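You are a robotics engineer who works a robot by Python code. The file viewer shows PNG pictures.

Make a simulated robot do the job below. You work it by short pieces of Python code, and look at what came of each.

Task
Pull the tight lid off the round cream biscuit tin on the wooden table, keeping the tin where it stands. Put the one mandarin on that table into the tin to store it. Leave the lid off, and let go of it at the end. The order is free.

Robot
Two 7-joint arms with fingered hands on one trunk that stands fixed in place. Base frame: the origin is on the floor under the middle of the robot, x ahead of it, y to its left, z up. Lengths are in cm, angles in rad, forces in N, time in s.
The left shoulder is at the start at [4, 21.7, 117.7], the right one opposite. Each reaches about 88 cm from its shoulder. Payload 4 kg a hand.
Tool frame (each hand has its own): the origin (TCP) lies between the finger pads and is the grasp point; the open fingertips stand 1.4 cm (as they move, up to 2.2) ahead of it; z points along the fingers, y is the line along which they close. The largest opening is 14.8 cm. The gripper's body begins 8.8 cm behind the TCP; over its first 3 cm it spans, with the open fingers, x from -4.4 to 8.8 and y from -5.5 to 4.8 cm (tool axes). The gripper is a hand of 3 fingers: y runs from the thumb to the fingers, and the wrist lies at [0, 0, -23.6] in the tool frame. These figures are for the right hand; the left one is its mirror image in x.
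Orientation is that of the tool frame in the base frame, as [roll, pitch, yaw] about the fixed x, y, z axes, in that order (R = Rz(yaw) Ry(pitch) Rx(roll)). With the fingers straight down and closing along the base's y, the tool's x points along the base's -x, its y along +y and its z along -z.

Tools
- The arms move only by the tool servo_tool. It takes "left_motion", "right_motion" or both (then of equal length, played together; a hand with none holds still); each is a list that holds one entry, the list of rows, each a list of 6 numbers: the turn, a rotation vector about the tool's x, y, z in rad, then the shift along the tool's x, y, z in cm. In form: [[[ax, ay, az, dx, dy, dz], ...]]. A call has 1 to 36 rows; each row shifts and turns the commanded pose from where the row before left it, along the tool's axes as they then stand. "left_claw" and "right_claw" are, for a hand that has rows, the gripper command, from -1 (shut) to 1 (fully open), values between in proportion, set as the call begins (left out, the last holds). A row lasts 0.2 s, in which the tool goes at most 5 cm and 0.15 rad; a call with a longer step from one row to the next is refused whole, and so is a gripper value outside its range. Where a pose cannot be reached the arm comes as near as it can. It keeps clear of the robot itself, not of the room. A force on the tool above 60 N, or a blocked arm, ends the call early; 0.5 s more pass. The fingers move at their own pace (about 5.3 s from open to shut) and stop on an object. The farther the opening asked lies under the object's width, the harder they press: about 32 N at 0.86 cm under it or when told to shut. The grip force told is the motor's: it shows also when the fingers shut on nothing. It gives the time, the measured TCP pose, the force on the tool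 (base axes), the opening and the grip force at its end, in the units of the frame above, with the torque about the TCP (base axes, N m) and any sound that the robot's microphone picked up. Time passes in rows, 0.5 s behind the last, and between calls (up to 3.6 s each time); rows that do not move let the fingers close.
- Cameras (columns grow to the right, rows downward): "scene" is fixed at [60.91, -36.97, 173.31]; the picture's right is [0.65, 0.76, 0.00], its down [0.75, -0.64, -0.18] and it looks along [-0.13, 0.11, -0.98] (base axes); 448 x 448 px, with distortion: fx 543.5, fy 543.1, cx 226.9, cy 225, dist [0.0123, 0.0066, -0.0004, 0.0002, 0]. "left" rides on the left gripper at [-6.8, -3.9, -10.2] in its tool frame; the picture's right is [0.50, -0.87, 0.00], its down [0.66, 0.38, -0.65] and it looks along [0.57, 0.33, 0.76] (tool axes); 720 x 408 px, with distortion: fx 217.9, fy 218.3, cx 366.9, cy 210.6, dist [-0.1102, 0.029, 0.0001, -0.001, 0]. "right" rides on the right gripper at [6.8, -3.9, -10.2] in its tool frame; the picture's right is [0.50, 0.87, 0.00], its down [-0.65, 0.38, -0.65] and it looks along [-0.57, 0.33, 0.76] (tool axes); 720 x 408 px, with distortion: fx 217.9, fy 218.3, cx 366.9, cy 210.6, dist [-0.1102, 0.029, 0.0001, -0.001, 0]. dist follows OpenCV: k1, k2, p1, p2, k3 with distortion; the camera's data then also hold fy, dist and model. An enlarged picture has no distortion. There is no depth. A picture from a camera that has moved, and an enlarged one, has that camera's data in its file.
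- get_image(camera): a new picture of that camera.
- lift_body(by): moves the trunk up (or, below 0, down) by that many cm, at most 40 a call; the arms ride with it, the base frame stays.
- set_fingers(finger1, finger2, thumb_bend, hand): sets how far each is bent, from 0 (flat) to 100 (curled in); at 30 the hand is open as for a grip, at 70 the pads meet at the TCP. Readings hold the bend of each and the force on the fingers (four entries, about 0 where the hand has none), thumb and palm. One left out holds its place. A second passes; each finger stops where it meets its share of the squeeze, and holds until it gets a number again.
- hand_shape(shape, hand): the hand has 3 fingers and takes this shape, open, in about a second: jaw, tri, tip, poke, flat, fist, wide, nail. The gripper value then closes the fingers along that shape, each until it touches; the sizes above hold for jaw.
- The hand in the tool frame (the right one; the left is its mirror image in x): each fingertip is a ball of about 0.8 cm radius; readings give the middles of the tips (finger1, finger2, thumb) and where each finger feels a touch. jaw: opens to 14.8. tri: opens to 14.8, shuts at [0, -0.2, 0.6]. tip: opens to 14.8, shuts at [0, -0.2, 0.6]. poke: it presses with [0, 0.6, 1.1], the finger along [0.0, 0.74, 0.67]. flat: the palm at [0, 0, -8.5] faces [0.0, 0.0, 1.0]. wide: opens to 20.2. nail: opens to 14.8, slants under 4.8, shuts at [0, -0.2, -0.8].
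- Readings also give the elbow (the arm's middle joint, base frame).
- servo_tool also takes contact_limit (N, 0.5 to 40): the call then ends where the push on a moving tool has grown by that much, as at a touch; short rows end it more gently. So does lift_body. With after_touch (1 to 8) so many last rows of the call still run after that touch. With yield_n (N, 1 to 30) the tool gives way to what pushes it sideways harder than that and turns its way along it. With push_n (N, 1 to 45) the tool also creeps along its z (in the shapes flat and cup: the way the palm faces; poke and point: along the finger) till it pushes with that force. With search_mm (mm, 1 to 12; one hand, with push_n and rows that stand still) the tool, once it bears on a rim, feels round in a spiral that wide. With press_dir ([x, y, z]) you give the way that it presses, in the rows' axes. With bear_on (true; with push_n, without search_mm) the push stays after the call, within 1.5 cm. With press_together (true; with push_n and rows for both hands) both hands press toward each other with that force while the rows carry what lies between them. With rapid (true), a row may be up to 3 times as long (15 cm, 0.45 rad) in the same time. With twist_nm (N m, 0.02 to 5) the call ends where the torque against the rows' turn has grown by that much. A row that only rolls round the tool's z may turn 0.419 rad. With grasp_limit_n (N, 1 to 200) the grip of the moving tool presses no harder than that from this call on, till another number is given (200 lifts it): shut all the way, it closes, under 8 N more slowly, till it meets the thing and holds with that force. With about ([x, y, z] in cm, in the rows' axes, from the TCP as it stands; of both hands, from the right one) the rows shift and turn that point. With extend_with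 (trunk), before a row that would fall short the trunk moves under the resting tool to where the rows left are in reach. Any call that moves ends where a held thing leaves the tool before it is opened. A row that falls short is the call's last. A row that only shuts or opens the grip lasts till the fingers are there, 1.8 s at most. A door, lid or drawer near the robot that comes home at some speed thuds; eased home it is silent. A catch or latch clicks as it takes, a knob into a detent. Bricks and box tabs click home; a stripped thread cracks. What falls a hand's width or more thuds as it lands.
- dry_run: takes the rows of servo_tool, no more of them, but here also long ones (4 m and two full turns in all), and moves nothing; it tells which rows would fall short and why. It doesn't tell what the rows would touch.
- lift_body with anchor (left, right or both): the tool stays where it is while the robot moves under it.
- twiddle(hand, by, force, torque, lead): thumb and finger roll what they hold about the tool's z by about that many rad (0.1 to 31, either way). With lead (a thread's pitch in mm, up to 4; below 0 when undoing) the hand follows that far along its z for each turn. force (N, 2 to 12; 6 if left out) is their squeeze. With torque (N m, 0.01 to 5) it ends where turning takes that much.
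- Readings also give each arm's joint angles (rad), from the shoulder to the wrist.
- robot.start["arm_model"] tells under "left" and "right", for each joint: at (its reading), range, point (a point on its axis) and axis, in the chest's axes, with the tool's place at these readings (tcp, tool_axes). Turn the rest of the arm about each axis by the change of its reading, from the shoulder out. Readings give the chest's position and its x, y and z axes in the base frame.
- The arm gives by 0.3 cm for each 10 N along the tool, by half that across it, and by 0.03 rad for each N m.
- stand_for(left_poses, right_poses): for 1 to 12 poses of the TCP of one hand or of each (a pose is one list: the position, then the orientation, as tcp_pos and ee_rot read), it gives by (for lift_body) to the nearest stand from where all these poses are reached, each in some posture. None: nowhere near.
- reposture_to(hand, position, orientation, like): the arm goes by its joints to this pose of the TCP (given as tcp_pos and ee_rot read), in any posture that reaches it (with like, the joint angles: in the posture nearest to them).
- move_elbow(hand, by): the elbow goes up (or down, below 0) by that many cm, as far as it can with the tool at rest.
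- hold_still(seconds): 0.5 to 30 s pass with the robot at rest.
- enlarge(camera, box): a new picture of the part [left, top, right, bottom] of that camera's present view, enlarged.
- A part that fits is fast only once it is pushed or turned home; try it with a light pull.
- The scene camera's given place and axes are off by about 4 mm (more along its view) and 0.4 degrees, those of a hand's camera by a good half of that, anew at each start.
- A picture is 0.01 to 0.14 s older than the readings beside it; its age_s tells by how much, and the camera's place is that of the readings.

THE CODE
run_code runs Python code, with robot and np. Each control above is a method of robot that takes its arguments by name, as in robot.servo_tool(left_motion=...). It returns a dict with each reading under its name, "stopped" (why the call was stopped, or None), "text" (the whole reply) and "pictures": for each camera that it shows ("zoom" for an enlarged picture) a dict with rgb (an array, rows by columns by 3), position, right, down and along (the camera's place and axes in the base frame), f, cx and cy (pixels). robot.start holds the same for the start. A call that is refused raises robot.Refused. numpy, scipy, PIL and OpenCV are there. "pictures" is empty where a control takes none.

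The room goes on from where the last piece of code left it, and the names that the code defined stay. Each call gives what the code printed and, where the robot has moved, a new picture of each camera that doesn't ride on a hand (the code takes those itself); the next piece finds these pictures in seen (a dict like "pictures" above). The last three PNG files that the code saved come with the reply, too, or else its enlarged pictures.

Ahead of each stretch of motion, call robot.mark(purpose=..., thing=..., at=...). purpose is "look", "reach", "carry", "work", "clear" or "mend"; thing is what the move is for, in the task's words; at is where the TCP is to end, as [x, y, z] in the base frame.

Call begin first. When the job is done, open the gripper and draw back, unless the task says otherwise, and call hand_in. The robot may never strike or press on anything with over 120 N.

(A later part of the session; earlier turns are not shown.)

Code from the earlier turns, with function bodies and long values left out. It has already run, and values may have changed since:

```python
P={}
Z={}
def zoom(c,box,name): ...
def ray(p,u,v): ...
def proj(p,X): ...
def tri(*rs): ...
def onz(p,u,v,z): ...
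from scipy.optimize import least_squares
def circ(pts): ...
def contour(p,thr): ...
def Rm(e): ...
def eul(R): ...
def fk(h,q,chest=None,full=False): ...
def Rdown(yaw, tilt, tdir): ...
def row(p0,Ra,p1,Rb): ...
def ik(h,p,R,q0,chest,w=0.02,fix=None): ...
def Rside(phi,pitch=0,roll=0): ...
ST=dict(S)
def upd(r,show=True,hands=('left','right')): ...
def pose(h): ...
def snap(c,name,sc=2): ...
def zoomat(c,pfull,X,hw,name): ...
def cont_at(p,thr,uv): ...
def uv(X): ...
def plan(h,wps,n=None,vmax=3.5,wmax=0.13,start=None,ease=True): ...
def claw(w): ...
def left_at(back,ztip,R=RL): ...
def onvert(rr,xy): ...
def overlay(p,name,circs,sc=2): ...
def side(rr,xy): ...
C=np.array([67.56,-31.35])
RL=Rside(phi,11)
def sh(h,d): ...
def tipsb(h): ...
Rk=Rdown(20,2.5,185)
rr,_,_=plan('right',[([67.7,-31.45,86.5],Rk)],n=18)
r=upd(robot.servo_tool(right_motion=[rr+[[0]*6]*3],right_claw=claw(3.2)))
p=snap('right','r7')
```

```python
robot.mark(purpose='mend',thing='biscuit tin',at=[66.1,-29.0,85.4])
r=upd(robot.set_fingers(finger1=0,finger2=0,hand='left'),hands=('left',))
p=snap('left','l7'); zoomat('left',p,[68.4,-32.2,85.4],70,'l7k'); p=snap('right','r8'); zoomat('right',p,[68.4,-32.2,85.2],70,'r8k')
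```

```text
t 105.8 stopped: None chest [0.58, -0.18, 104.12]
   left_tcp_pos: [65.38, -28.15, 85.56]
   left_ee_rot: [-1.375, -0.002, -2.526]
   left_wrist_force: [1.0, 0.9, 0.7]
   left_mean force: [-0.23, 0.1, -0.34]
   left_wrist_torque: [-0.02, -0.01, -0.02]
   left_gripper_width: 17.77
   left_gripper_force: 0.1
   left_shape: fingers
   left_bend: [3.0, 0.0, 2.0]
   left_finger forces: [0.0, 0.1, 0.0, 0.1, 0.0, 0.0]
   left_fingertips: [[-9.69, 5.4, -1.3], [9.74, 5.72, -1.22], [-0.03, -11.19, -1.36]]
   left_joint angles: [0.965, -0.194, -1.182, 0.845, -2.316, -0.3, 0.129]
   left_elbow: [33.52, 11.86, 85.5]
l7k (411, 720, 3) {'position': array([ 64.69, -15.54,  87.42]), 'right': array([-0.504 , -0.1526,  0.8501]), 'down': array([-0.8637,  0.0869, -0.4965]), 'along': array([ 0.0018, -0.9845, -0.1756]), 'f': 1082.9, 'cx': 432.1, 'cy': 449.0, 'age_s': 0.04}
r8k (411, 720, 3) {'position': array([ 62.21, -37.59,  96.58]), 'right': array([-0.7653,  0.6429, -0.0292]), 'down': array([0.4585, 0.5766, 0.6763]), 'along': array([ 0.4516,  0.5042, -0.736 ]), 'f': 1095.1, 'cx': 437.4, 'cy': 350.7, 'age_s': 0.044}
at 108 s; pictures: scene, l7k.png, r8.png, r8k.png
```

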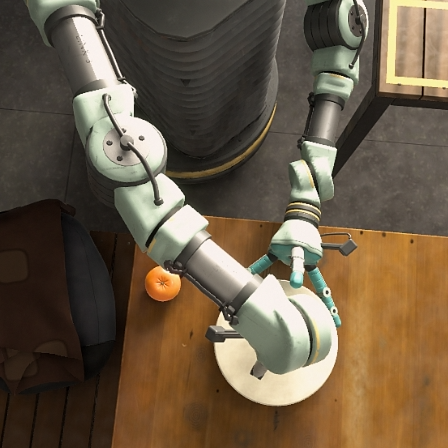

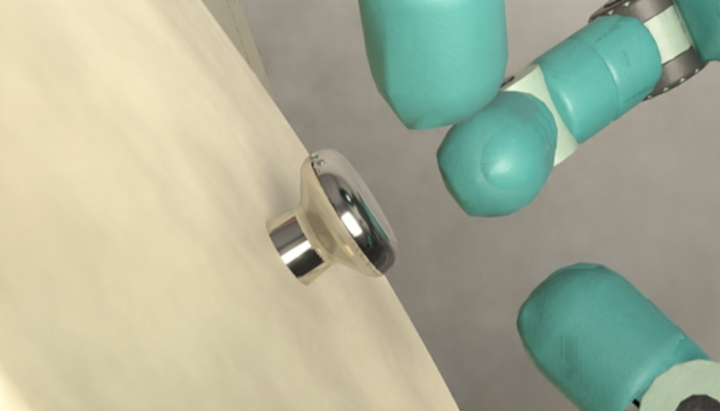

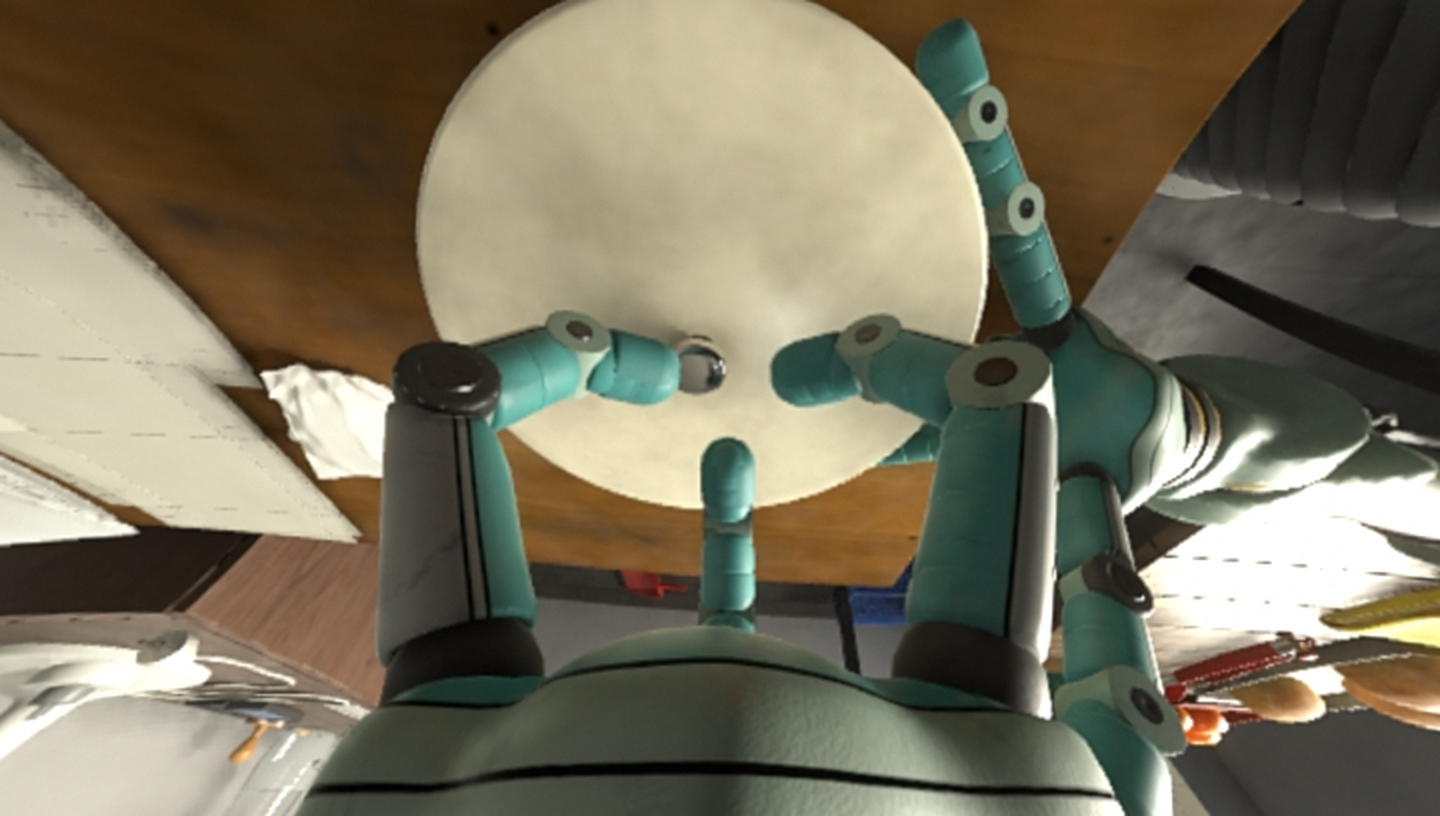

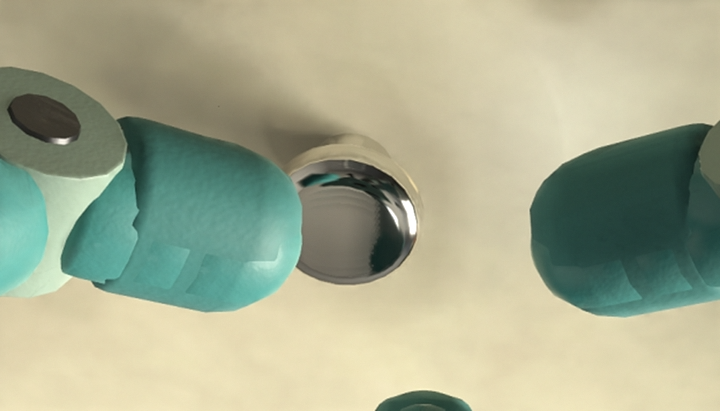

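```python
C0=C.copy()
dC=(onz(Z['r8k'],347,214,85.25)-onz(Z['r3k'],354,229,85.25))[:2]; print(dC)
C=C0+dC; print(C, onvert(ray(Z['l7k'],290,250),C)-np.r_[C,0], onvert(ray(Z['l3k'],314,257),C0)-np.r_[C0,0])
pk=np.r_[C,84.05]
rr,_,_=plan('right',[(np.r_[C,85.9],Rk),(pk+[0,0,0.45],Rk)],n=9)
rr+= [[0,0,0,*(Rk.T@[0,0,-0.1])] for _ in range(10)]
rl,_,_=plan('left',[(left_at(4.6,79.5,RL),RL)],n=10); rl+=[[0]*6]*(len(rr)-len(rl))
d=robot.dry_run(left_motion=[rl],right_motion=[rr]); print(d['text'])
if 'short' not in d['text']:
    robot.mark(purpose='mend',thing='knob of the lid',at=pk.round(1).tolist())
    r=upd(robot.servo_tool(left_motion=[rl],right_motion=[rr],contact_limit=4))
    print(tipsb('right'),tipsb('left'))
    p=snap('left','l8'); zoomat('left',p,[*C,85.2],70,'l8k'); p=snap('right','r9'); zoomat('right',p,[*C,85.2],80,'r9k')
```

```text
[ 0.71368392 -0.8148953 ]
[ 68.27368392 -32.1648953 ] [2.46316079e-01 5.48953027e-02 8.41100000e+01] [-1.000e-01 -2.000e-02  8.416e+01]
every row is in reach
left fingertips at the last pose, as now bent (base frame): [[73.7, -22.7, 79.4], [57.6, -33.9, 79.2], [63.9, -25.7, 95.9]]
right fingertips at the last pose, as now bent (base frame): [[66.0, -31.7, 84.3], [69.8, -30.3, 84.4], [69.2, -34.4, 84.4]]
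t 115.8 stopped: stopped in row 19 (right hand): the force on the tool changed by as much as was asked; the commanded pose now lies on the row's line, as far along as the tool got chest [0.56, -0.14, 104.12]
   left_tcp_pos: [65.96, -28.58, 85.06]
   left_ee_rot: [-1.385, 0.005, -2.528]
   left_wrist_force: [0.0, -0.1, 1.0]
   left_wrist_torque: [0.08, -0.05, 0.03]
   left_gripper_width: 18.17
   left_gripper_force: 0.8
   left_shape: fingers
   left_bend: [0.0, 0.0, 2.0]
   left_finger forces: [1.5, 0.1, 0.0, 0.0, 0.0, 0.0]
   left_fingertips: [[-9.89, 5.79, -1.64], [9.8, 5.7, -1.52], [-0.03, -11.19, -1.36]]
   left_touch: [[-7.22, 4.73, -3.24], -, -]
   left_joint angles: [0.995, -0.215, -1.225, 0.777, -2.307, -0.344, 0.187]
   left_elbow: [34.0, 11.07, 86.11]
   right_tcp_pos: [68.45, -32.15, 83.89]
   right_ee_rot: [-3.128, 0.044, -2.79]
   right_wrist_force: [0.5, -0.3, 2.3]
   right_wrist_torque: [0.03, 0.04, -0.01]
   right_gripper_width: 3.16
   right_gripper_force: 0.1
   right_shape: nail
   right_bend: [67.0, 66.0, 55.0]
   right_finger forces: [2.6, 0.1, 0.1, 0.0, 0.0, 0.1]
   right_fingertips: [[2.0, 1.09, -0.86], [-2.0, 1.17, -0.78], [-0.03, -2.46, -0.78]]
   right_touch: [[1.97, 1.15, -0.07], -, -]
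   right_joint angles: [1.691, 0.375, -1.85, 0.508, -1.888, 1.82, 0.764]
   right_elbow: [38.83, -32.15, 107.53]
   left joints allow a turn about the tool's z of: [3.491, -2.967]
   right joints allow a turn about the tool's z of: [2.269, -3.665]
   stopped in row 19 (right hand): the force on the tool changed by as much as was asked; the commanded pose now lies on the row's line, as far along as the tool got
[[ 66.16 -31.82  84.65]
 [ 69.89 -30.37  84.74]
 [ 69.29 -34.45  84.7 ]] [[ 73.76 -22.42  79.12]
 [ 57.72 -33.85  79.13]
 [ 63.98 -25.81  95.81]]
l8k (411, 720, 3) {'position': array([ 65.34, -15.92,  87.02]), 'right': array([-0.5031, -0.157 ,  0.8499]), 'down': array([-0.8642,  0.0915, -0.4947]), 'along': array([-1.000e-04, -9.833e-01, -1.817e-01]), 'f': 1088.3, 'cx': 411.2, 'cy': 424.4, 'age_s': 0.054}
r9k (411, 720, 3) {'position': array([ 62.98, -38.24,  94.08]), 'right': array([-0.7636,  0.6447, -0.0355]), 'down': array([0.4567, 0.5782, 0.6761]), 'along': array([ 0.4564,  0.5001, -0.736 ]), 'f': 961.2, 'cx': 349.9, 'cy': 215.3, 'age_s': 0.049}
at 118 s; pictures: scene, l8k.png, r9.png, r9k.png
```

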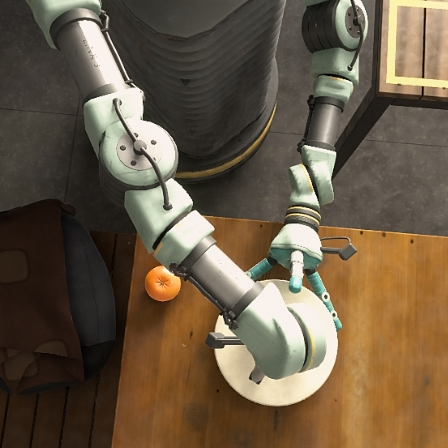

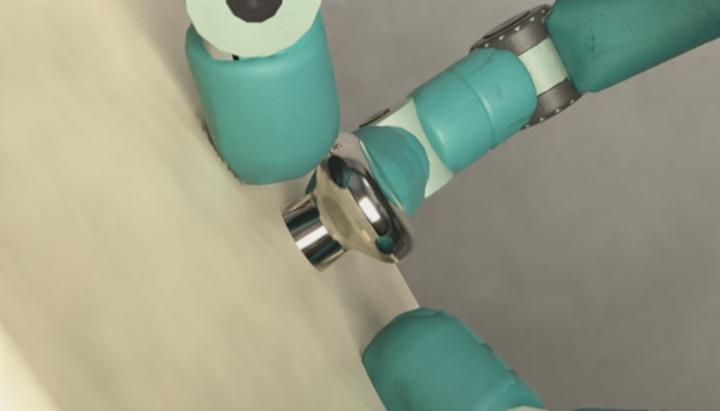

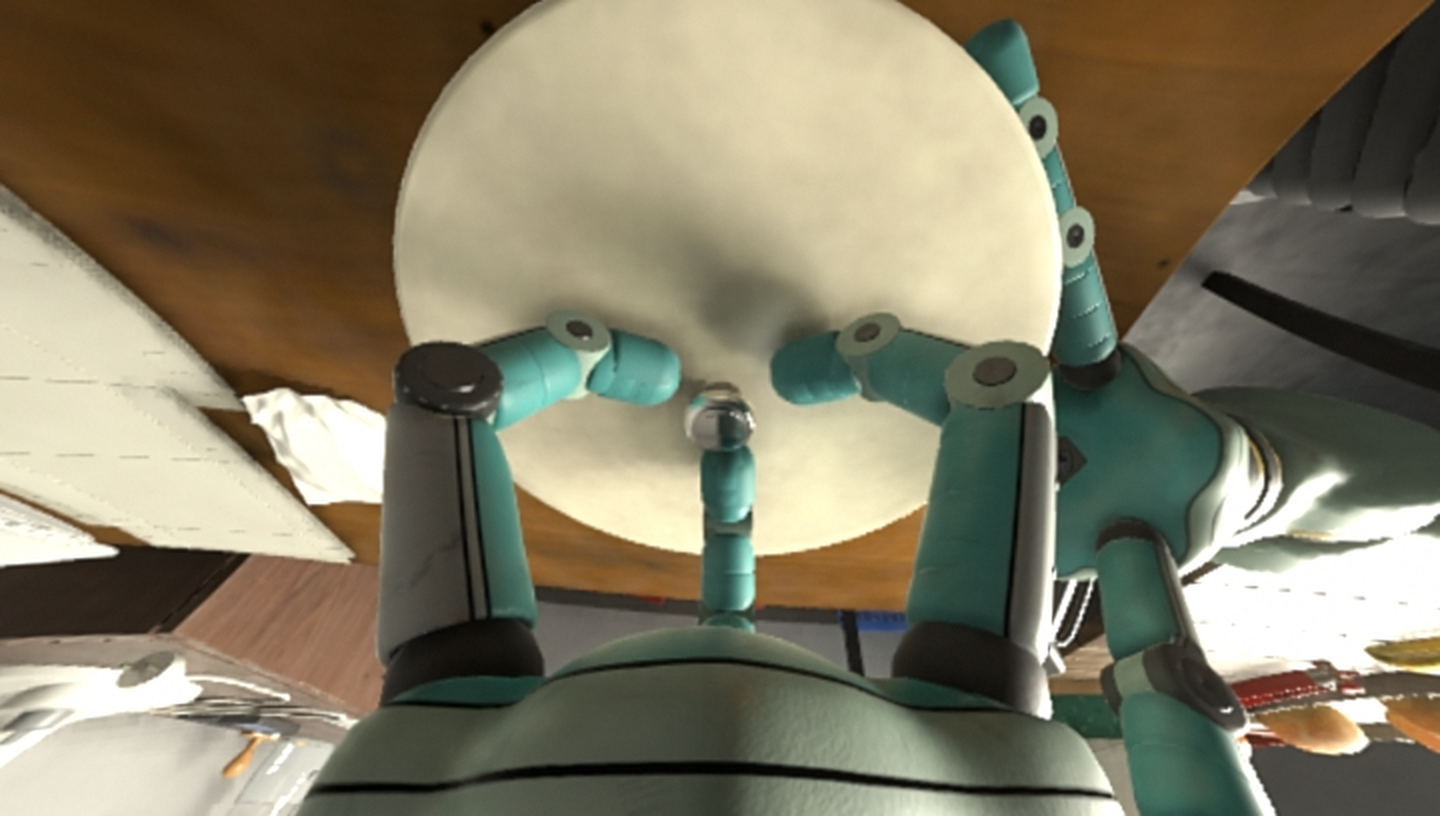

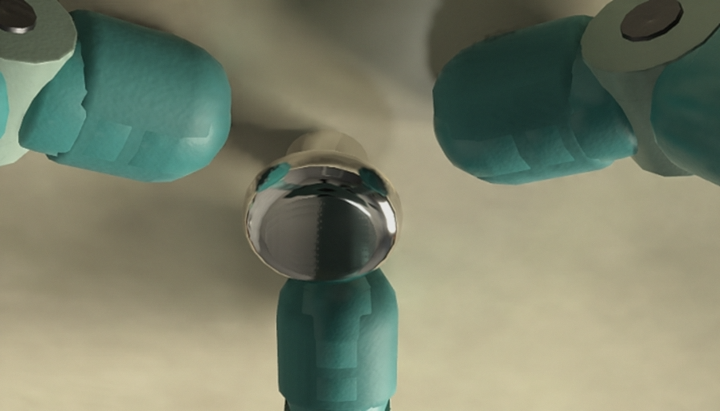

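```python
robot.mark(purpose='reach',thing='knob of the lid',at=ST['right_tcp_pos'])
r=upd(robot.servo_tool(right_motion=[[[0]*6]*8],right_claw=-1,push_n=3,grasp_limit_n=22))
print(tipsb('right'))
zoomat('left',Z['l8'],[*C,85.2],70,'l9k'); zoomat('right',Z['r9'],[*C,85.2],80,'r10k')
```

```text
t 121.4 stopped: None chest [0.54, -0.16, 104.12]
   left_tcp_pos: [65.95, -28.59, 85.03]
   left_ee_rot: [-1.383, 0.004, -2.531]
   left_wrist_force: [-0.1, 0.5, -0.1]
   left_mean force: [0.04, 0.06, 0.0]
   left_wrist_torque: [0.03, -0.02, 0.01]
   left_gripper_width: 17.83
   left_gripper_force: 0.0
   left_shape: fingers
   left_bend: [3.0, 0.0, 2.0]
   left_finger forces: [0.0, 0.0, 0.0, 0.0, 0.0, 0.0]
   left_fingertips: [[-9.75, 5.59, -1.23], [9.8, 5.7, -1.52], [-0.03, -11.19, -1.36]]
   left_joint angles: [0.997, -0.215, -1.23, 0.771, -2.306, -0.353, 0.197]
   left_elbow: [34.0, 11.07, 86.11]
   right_tcp_pos: [68.44, -32.1, 83.72]
   right_ee_rot: [-3.126, 0.042, -2.791]
   right_wrist_force: [-0.6, -0.6, 2.9]
   right_mean force: [-0.67, -0.02, 2.99]
   right_wrist_torque: [-0.03, 0.1, 0.02]
   right_gripper_width: 1.68
   right_gripper_force: 22.0
   right_shape: nail
   right_bend: [75.0, 72.0, 58.0]
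   right_finger forces: [25.2, 17.1, 0.0, 0.0, 18.3, 0.1]
   right_fingertips: [[0.83, 0.53, -1.08], [-1.47, 0.84, -0.99], [-0.02, -1.63, -0.94]]
   right_touch: [[0.69, 0.44, -1.02], [-1.15, 0.64, -1.03], [-0.11, -1.33, -0.96]]
   right_joint angles: [1.688, 0.375, -1.85, 0.511, -1.89, 1.815, 0.77]
   right_elbow: [39.12, -32.47, 107.21]
   right joints allow a turn about the tool's z of: [2.269, -3.665]
   heard: pop
[[ 67.43 -31.89  84.76]
 [ 69.49 -30.81  84.76]
 [ 68.98 -33.62  84.69]]
l9k (411, 720, 3) {'position': array([ 65.35, -15.93,  87.12]), 'right': array([-0.5039, -0.154 ,  0.8499]), 'down': array([-0.8637,  0.0922, -0.4955]), 'along': array([-0.0021, -0.9838, -0.1795]), 'f': 1088.3, 'cx': 411.2, 'cy': 424.4, 'age_s': 0.044}
r10k (411, 720, 3) {'position': array([ 62.78, -38.27,  93.8 ]), 'right': array([-0.7649,  0.6433, -0.0332]), 'down': array([0.4571, 0.5784, 0.6757]), 'along': array([ 0.4538,  0.5016, -0.7365]), 'f': 961.2, 'cx': 349.9, 'cy': 215.3, 'age_s': 0.045}
at 122 s; pictures: scene, l9k.png, r10k.png
```

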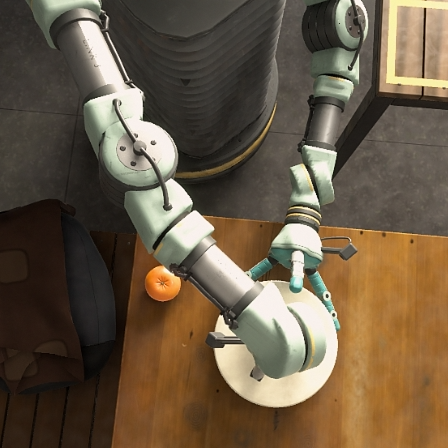

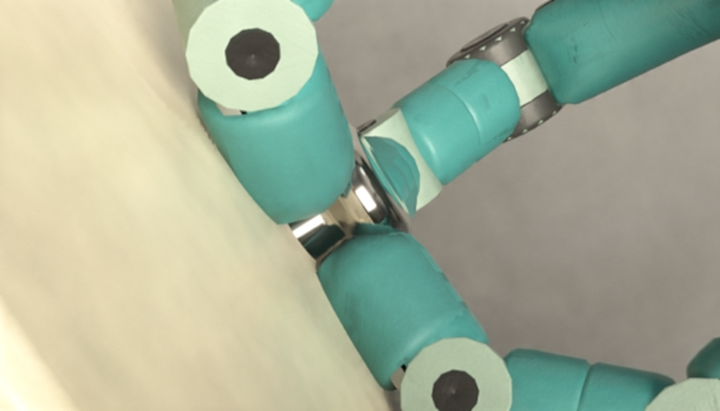

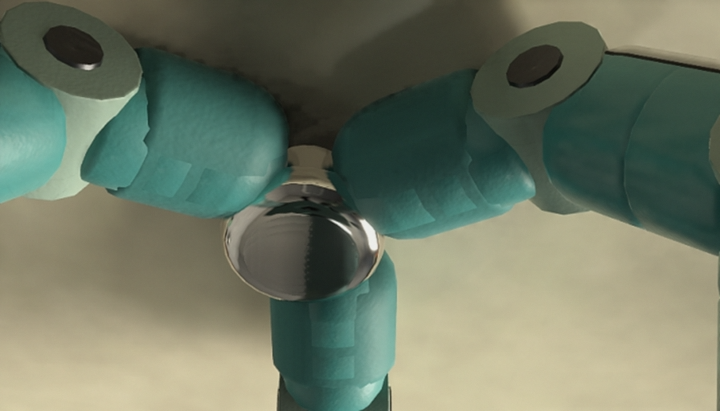

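```python
robot.mark(purpose='work',thing='lid of the biscuit tin',at=[68.4,-32.1,86.7])
r=upd(robot.set_fingers(finger1=10,finger2=10,hand='left'))
r=upd(robot.servo_tool(right_motion=[[sh('right',[0,0,0.15])]*8],contact_limit=20))
print(tipsb('right'),tipsb('left'))
p=snap('left','l10'); p=snap('right','r11')
```

```text
t 123.4 stopped: None chest [0.58, -0.15, 104.12]
   left_tcp_pos: [65.93, -28.52, 85.05]
   left_ee_rot: [-1.388, 0.0, -2.53]
   left_wrist_force: [-0.4, 2.7, 0.1]
   left_mean force: [-0.14, 2.43, 0.0]
   left_wrist_torque: [0.21, 0.04, -0.15]
   left_gripper_width: 17.36
   left_gripper_force: 6.4
   left_shape: fingers
   left_bend: [8.0, 9.0, 2.0]
   left_finger forces: [6.0, 6.4, 0.0, 0.0, 0.0, 0.2]
   left_fingertips: [[-9.18, 5.18, -0.83], [9.15, 5.28, -0.74], [-0.03, -11.19, -1.36]]
   left_touch: [[-7.26, 4.65, -2.65], [8.05, 4.97, -1.23], -]
   left_joint angles: [0.993, -0.211, -1.227, 0.78, -2.307, -0.34, 0.188]
   left_elbow: [34.11, 11.18, 85.83]
   right_tcp_pos: [68.46, -32.14, 83.73]
   right_ee_rot: [-3.126, 0.042, -2.791]
   right_wrist_force: [0.6, -1.5, 2.9]
   right_mean force: [-0.53, -1.02, 2.86]
   right_wrist_torque: [0.0, 0.08, 0.03]
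   right_gripper_width: 1.68
   right_gripper_force: 21.9
   right_shape: nail
   right_bend: [75.0, 72.0, 58.0]
   right_finger forces: [24.4, 16.5, 0.0, 0.1, 19.6, 0.0]
   right_fingertips: [[0.77, 0.44, -1.12], [-1.47, 0.84, -0.99], [-0.02, -1.63, -0.94]]
   right_touch: [[0.65, 0.41, -0.94], [-1.13, 0.59, -1.15], [-0.05, -1.25, -1.03]]
   right_joint angles: [1.688, 0.377, -1.85, 0.511, -1.89, 1.817, 0.77]
   right_elbow: [39.12, -32.47, 107.21]
t 125.5 stopped: None chest [0.56, -0.2, 104.17]
   left_tcp_pos: [66.02, -28.46, 85.01]
   left_ee_rot: [-1.386, 0.003, -2.531]
   left_wrist_force: [-1.9, 1.3, -0.1]
   left_wrist_torque: [0.12, 0.0, 0.01]
   left_gripper_width: 17.5
   left_gripper_force: 6.1
   left_shape: fingers
   left_bend: [7.0, 10.0, 2.0]
   left_finger forces: [6.3, 5.9, 0.0, 0.0, 0.0, 0.0]
   left_fingertips: [[-9.42, 5.31, -0.98], [8.89, 5.22, -0.61], [-0.03, -11.19, -1.36]]
   left_touch: [[-8.89, 5.28, -0.76], [8.0, 5.01, -1.22], -]
   left_joint angles: [0.995, -0.211, -1.227, 0.782, -2.307, -0.342, 0.188]
   left_elbow: [33.95, 11.15, 86.15]
   right_tcp_pos: [68.6, -32.05, 84.86]
   right_ee_rot: [-3.126, 0.043, -2.79]
   right_wrist_force: [1.0, -2.5, -2.2]
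   right_wrist_torque: [0.0, 0.0, -0.01]
   right_gripper_width: 1.65
   right_gripper_force: 22.2
   right_shape: nail
   right_bend: [75.0, 72.0, 58.0]
   right_finger forces: [25.1, 18.6, 0.0, 0.0, 19.9, 0.0]
   right_fingertips: [[0.83, 0.39, -1.01], [-1.45, 0.75, -1.01], [-0.02, -1.63, -0.94]]
   right_touch: [[0.6, 0.26, -1.01], [-1.16, 0.45, -1.1], [-0.02, -1.29, -1.15]]
   right_joint angles: [1.705, 0.367, -1.855, 0.496, -1.89, 1.84, 0.749]
   right_elbow: [38.73, -32.28, 108.32]
   right joints allow a turn about the tool's z of: [2.269, -3.665]
[[ 67.64 -31.97  85.83]
 [ 69.66 -30.85  85.92]
 [ 69.14 -33.57  85.83]] [[ 73.76 -23.06  79.64]
 [ 58.96 -33.84  79.74]
 [ 64.07 -25.68  95.76]]
at 125 s; pictures: scene, l10.png, r11.png
```

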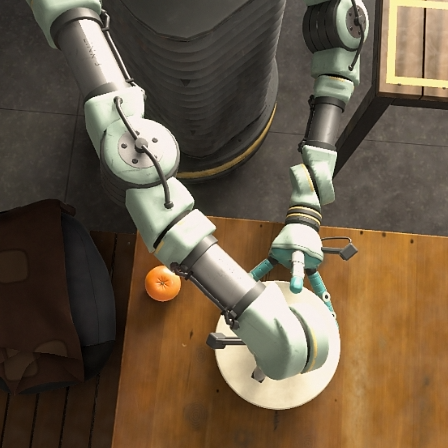

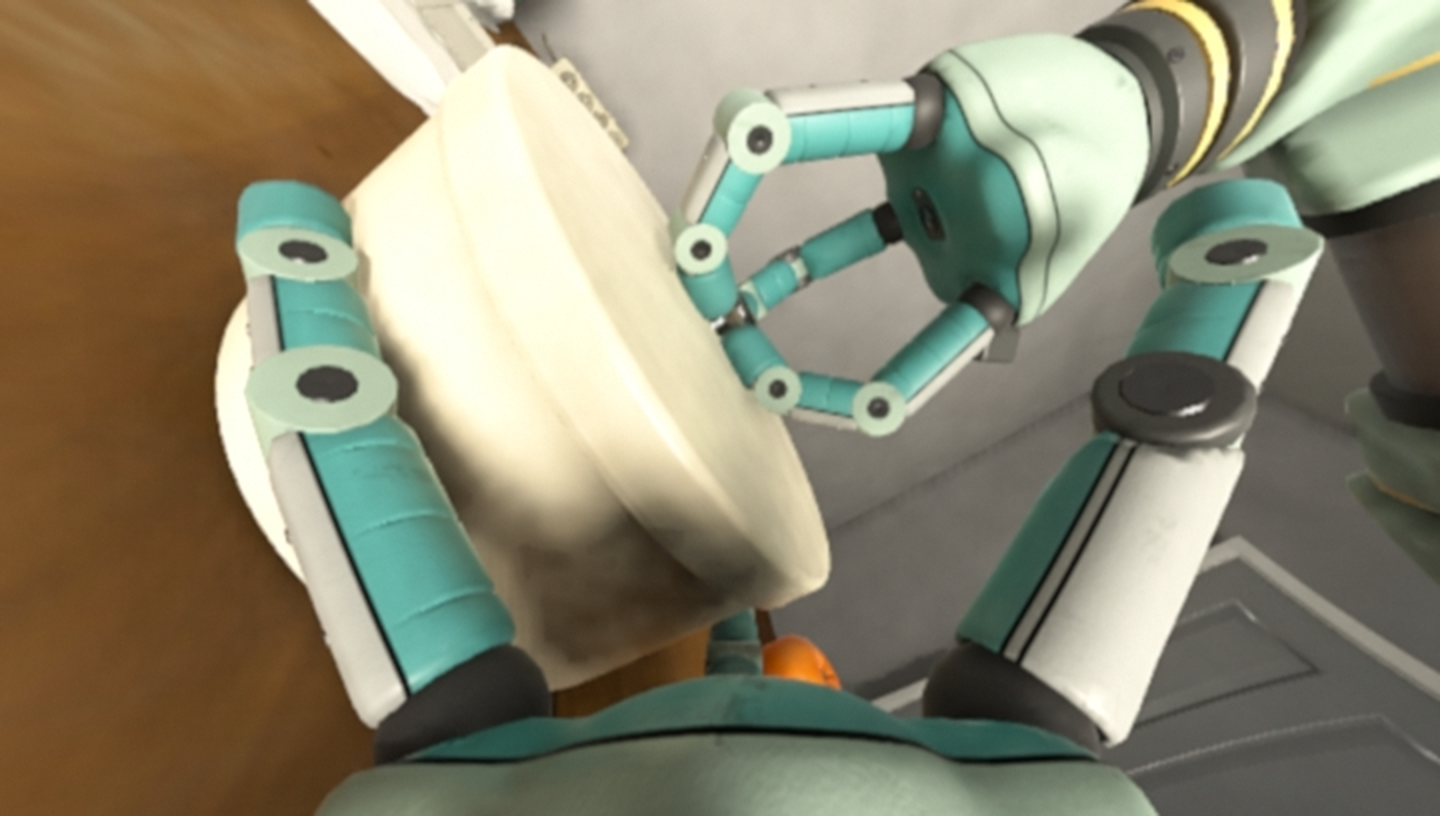

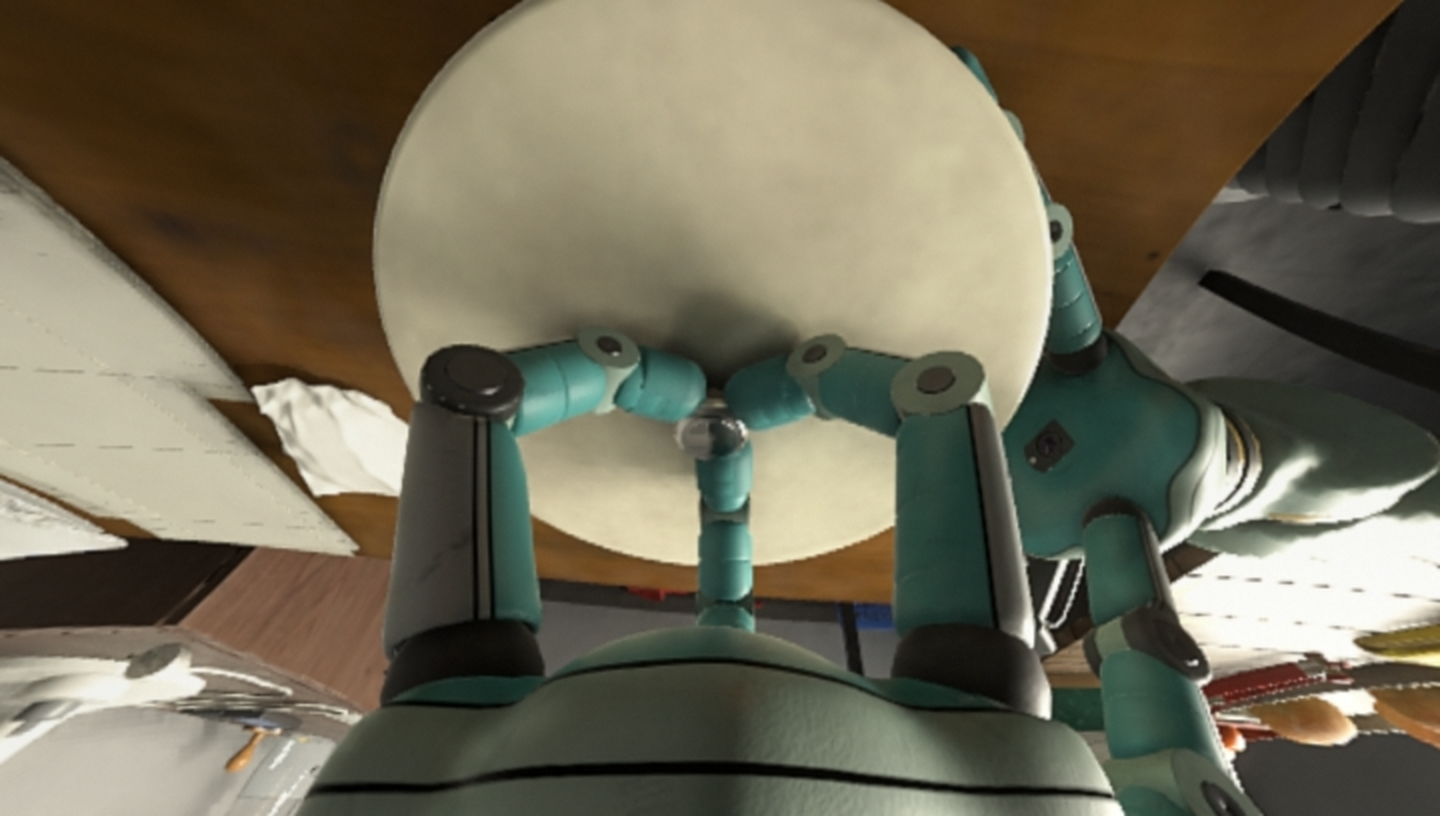

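```python
robot.mark(purpose='work',thing='lid of the biscuit tin',at=[68.5,-32.1,87.6])
r=upd(robot.servo_tool(right_motion=[[sh('right',[0,0,d]) for d in [0.15,0.2,0.25,0.3,0.35,0.4,0.45,0.4,0.25]]],contact_limit=15))
print(tipsb('right'),tipsb('left'))
p=snap('left','l11'); p=snap('right','r12')
```

```text
t 128.5 stopped: None chest [0.53, -0.16, 104.17]
   left_tcp_pos: [65.97, -28.59, 85.24]
   left_ee_rot: [-1.382, 0.0, -2.533]
   left_wrist_force: [-3.0, 1.3, 0.3]
   left_wrist_torque: [-0.01, 0.13, -0.11]
   left_gripper_width: 16.94
   left_gripper_force: 1.1
   left_shape: fingers
   left_bend: [14.0, 7.0, 2.0]
   left_finger forces: [0.7, 2.0, 0.0, 0.1, 0.0, 0.0]
   left_fingertips: [[-8.72, 4.93, -0.51], [9.34, 5.36, -0.92], [-0.03, -11.19, -1.36]]
   left_touch: [[-8.13, 5.12, -0.06], [8.76, 5.41, -0.67], -]
   left_joint angles: [0.995, -0.215, -1.227, 0.778, -2.306, -0.346, 0.192]
   left_elbow: [33.76, 11.01, 86.03]
   right_tcp_pos: [68.4, -32.08, 87.62]
   right_ee_rot: [-3.125, 0.043, -2.79]
   right_wrist_force: [-0.4, -0.3, -2.5]
   right_wrist_torque: [0.04, 0.01, 0.03]
   right_gripper_width: 1.63
   right_gripper_force: 22.3
   right_shape: nail
   right_bend: [75.0, 72.0, 58.0]
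   right_finger forces: [28.1, 18.8, 0.1, 0.0, 17.9, 0.1]
   right_fingertips: [[0.8, 0.56, -1.0], [-1.39, 0.84, -0.99], [0.0, -1.49, -0.99]]
   right_touch: [[0.61, 0.38, -0.86], [-1.22, 0.59, -1.15], [-0.04, -1.25, -1.2]]
   right_joint angles: [1.752, 0.361, -1.876, 0.485, -1.894, 1.895, 0.716]
   right_elbow: [38.81, -31.81, 109.66]
   right joints allow a turn about the tool's z of: [2.269, -3.665]
[[ 67.41 -31.83  88.58]
 [ 69.37 -30.81  88.65]
 [ 68.87 -33.48  88.63]] [[ 73.37 -23.95  80.3 ]
 [ 58.37 -34.01  79.8 ]
 [ 64.03 -25.75  95.98]]
at 129 s; pictures: scene, l11.png, r12.png
```

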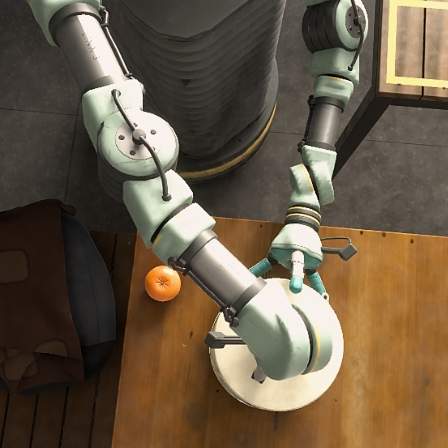

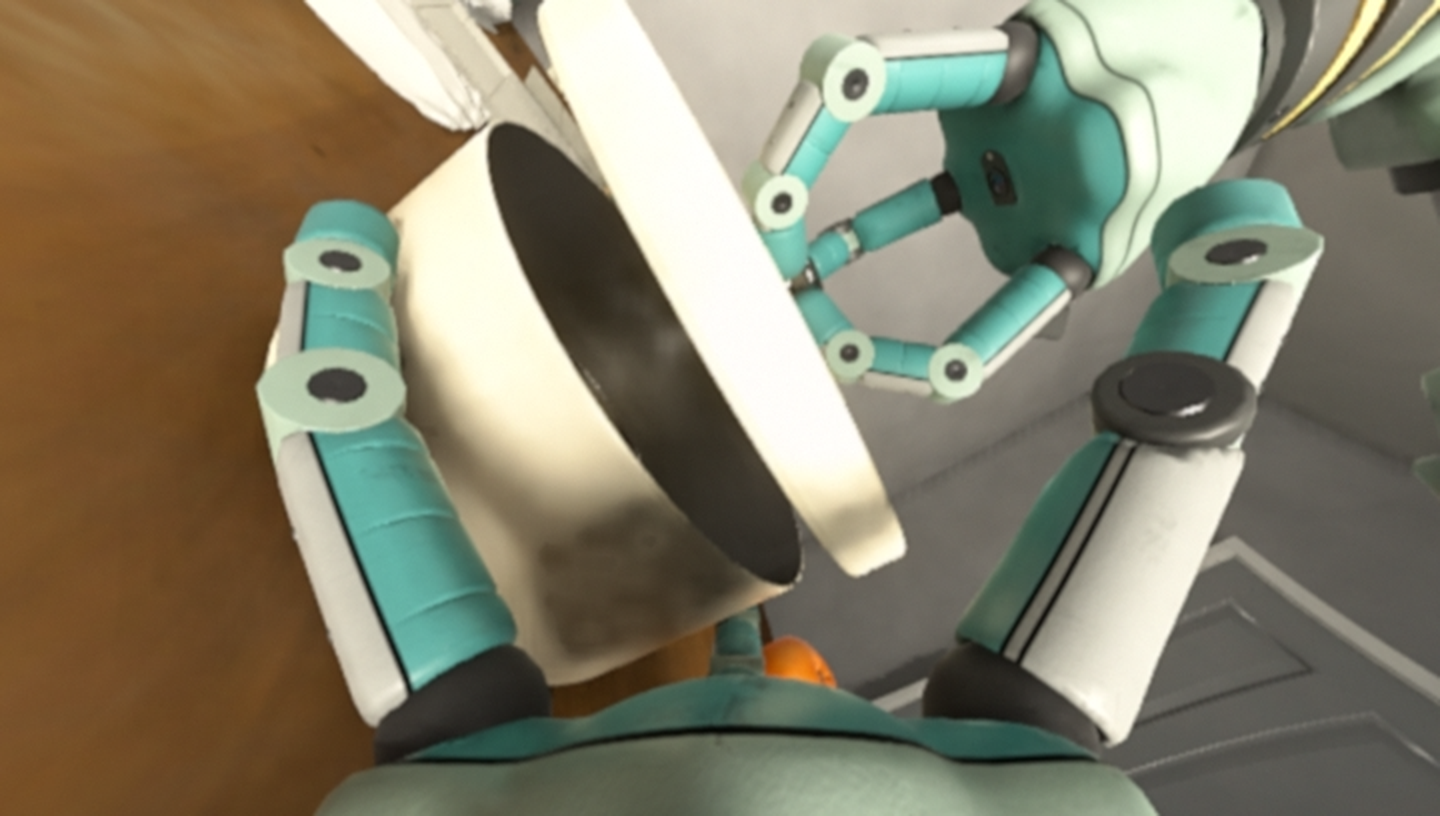

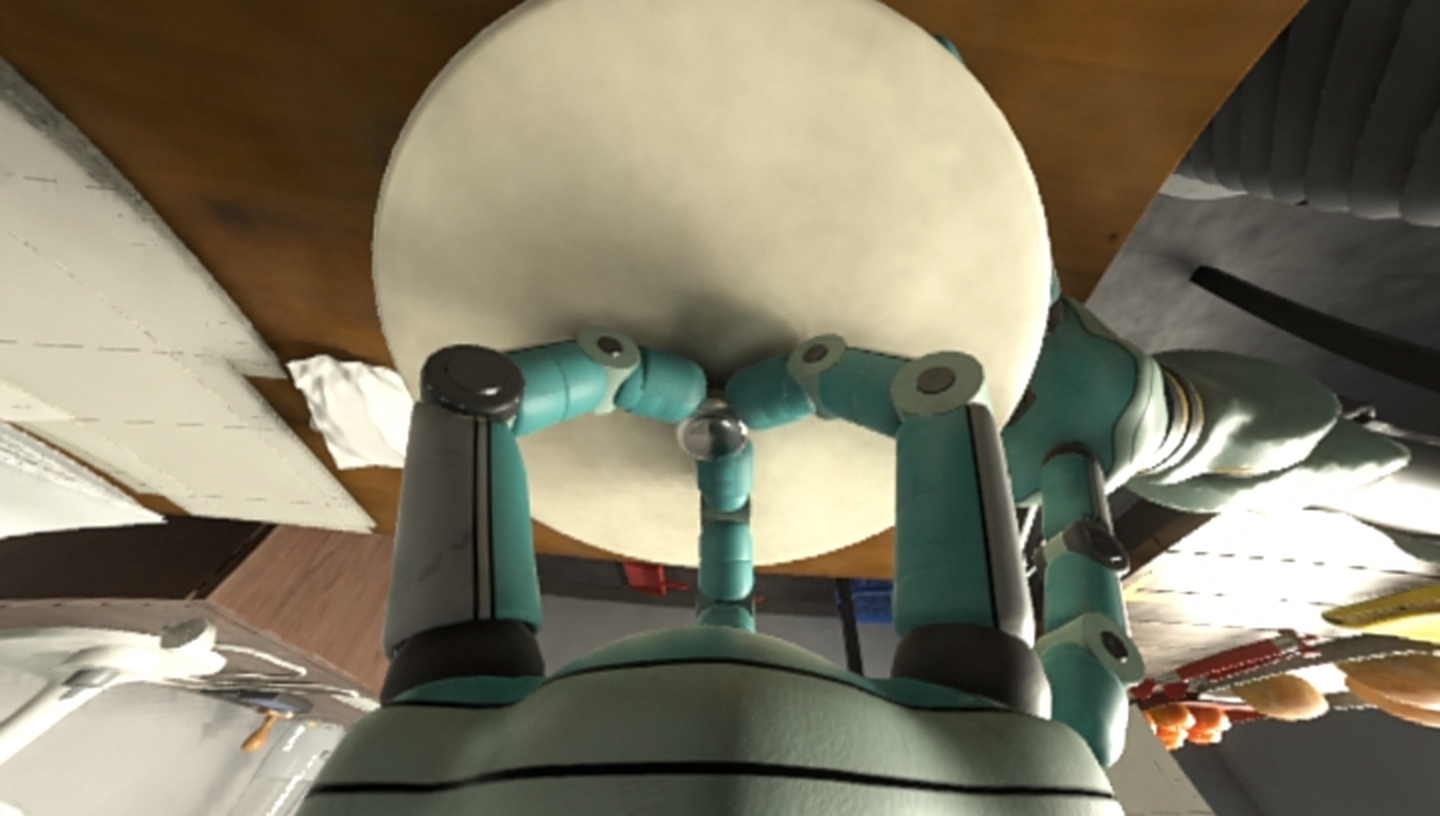

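```python
rim=[(489,150),(497,200),(520,265),(560,345),(620,430),(690,520),(750,572),(785,585),(801,560),(795,510),(575,160),(530,130),(503,121)]
def fit_circle3d(p,pts,x0,fixr=None,fixz=None):
    t=np.linspace(0,2*np.pi,1500)
    def f(q):
        rad=fixr if fixr else q[3]; z=fixz if fixz else q[2]
        U=proj(p,np.stack([q[0]+rad*np.cos(t),q[1]+rad*np.sin(t),z+0*t],1))
        out=[]
        for w in pts:
            i=min(np.argmin(np.linalg.norm(U-w,axis=1)),len(t)-2); e=U[i+1]-U[i]; e/=np.linalg.norm(e); d=np.array(w)-U[i]; out.append(e[0]*d[1]-e[1]*d[0])
        return out
    r=least_squares(f,x0,diff_step=1e-4); return r.x.round(2),np.abs(r.fun).max().round(1)
print('rim now',fit_circle3d(Z['l11'],np.array(rim)/2,[68.6,-32.8,83.4,9.75],fixr=9.75))
print('bottom then',fit_circle3d(Z['l2'],np.array([(490,583),(520,594),(555,598),(590,592),(449,160),(447,200),(470,275),(515,355),(570,425),(715,534)][4:])/2,[67.5,-31.4,82.2,9.95],fixr=9.95))
zoom('scene',[195,255,365,425],'s2')
for q in [(140,210.5),(111,447),(447,236)]: print(onz(P['scene'],*q,75.7).round(1))
for q in [(442,77.5),(350,103),(260,130)]: X=onz(P['right'],*q,75.4); print(X.round(1),uv(X))
print('mand',onz(Z['r_m'],364,260,80.8).round(2),tri(ray(Z['r_m'],364,260),ray(Z['l2'],393,298),ray(Z['s_m'],219,226.5)))
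```

```text
rim now (array([ 68.66, -33.57,  83.72,   9.75]), np.float64(1.6))
bottom then (array([ 67.39, -31.47,  82.35,   9.95]), np.float64(1.1))
s2 (448, 448, 3) {'position': array([ 60.91, -36.97, 173.31]), 'right': array([0.6461, 0.7633, 0.    ]), 'down': array([ 0.7513, -0.636 , -0.176 ]), 'along': array([-0.1343,  0.1137, -0.9844]), 'f': 1433.5, 'cx': 84.0, 'cy': -79.3, 'age_s': 0.043}
[ 35.2 -36.1  75.7]
[ 64.1 -65.4  75.7]
[74.9  3.5 75.7]
[ 35.8 -35.8  75.4] [0.42426 0.07071]
[ 48.7 -48.3  75.4] [ 0.56568 18.03105]
[ 62.8 -62.7  75.4] [ 0.35355 38.1834 ]
mand [ 48.98 -40.81  80.8 ] (array([ 48.97, -40.86,  79.91]), [0.37, 0.2, 0.37])
at 129 s; pictures: s2.png
```

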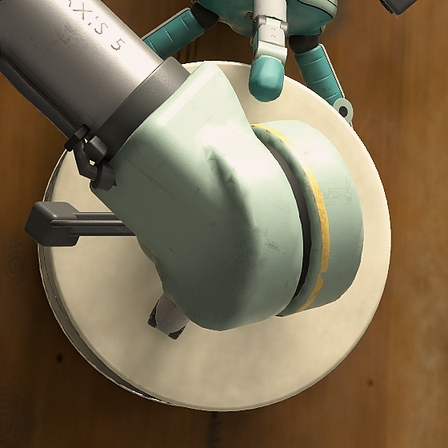

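```python
Rp=Rdown(-5,11.8,153.3); pp=np.array([65.35,-52.5,88.0])
rr,PP,RR=plan('right',[([67.0,-42,88.6],Rdown(8,6.5,162)),(pp,Rp)],vmax=2.5)
d=robot.dry_run(right_motion=[rr+[[0,0,0,*(Rp.T@[0,0,-11])]]]); print(len(rr),d['text'])
if 'short' not in d['text']:
    robot.mark(purpose='carry',thing='lid of the biscuit tin',at=[65.35,-52.5,77.2])
    r=upd(robot.servo_tool(right_motion=[rr]))
    p=snap('left','l12'); p=snap('right','r13'); zoom('scene',[195,255,365,425],'s3')
```

```text
11 every row is in reach
right fingertips at the last pose, as now bent (base frame): [[64.4, -51.8, 77.7], [66.6, -51.7, 78.1], [65.0, -53.9, 78.0]]
t 129.1 stopped: stopped in row 2 (left hand): the held thing left the tool; the commanded pose is now the measured one chest [0.54, -0.19, 104.17]
   left_tcp_pos: [66.02, -28.67, 85.09]
   left_ee_rot: [-1.384, 0.0, -2.533]
   left_wrist_force: [0.2, -1.1, -0.3]
   left_wrist_torque: [-0.01, 0.0, 0.02]
   left_gripper_width: 17.26
   left_gripper_force: 0.1
   left_shape: fingers
   left_bend: [10.0, 9.0, 2.0]
   left_finger forces: [0.0, 0.1, 0.1, 0.0, 0.0, 0.0]
   left_fingertips: [[-9.14, 5.16, -0.69], [9.17, 5.06, -0.69], [-0.03, -11.19, -1.36]]
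   left_joint angles: [0.997, -0.213, -1.232, 0.773, -2.306, -0.351, 0.199]
   left_elbow: [34.08, 10.95, 85.95]
   right_tcp_pos: [68.47, -32.97, 87.75]
   right_ee_rot: [-3.122, 0.047, -2.807]
   right_wrist_force: [-0.4, 0.7, -1.3]
   right_wrist_torque: [0.03, -0.03, 0.0]
   right_gripper_width: 1.63
   right_gripper_force: 22.0
   right_shape: nail
   right_bend: [75.0, 72.0, 58.0]
   right_finger forces: [28.1, 18.9, 0.1, 0.0, 17.9, 0.1]
   right_fingertips: [[0.8, 0.56, -1.0], [-1.39, 0.84, -0.99], [0.0, -1.49, -0.99]]
   right_touch: [[0.61, 0.42, -0.89], [-1.23, 0.6, -1.11], [-0.08, -1.3, -1.23]]
   right_joint angles: [1.756, 0.374, -1.878, 0.483, -1.897, 1.892, 0.723]
   right_elbow: [38.37, -31.94, 109.74]
   right joints allow a turn about the tool's z of: [2.269, -3.665]
   stopped in row 2 (left hand): the held thing left the tool; the commanded pose is now the measured one
s3 (448, 448, 3) {'position': array([ 60.91, -36.97, 173.31]), 'right': array([0.6461, 0.7633, 0.    ]), 'down': array([ 0.7513, -0.636 , -0.176 ]), 'along': array([-0.1343,  0.1137, -0.9844]), 'f': 1433.5, 'cx': 84.0, 'cy': -79.3, 'age_s': 0.07}
at 129 s; pictures: scene, l12.png, r13.png, s3.png
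```

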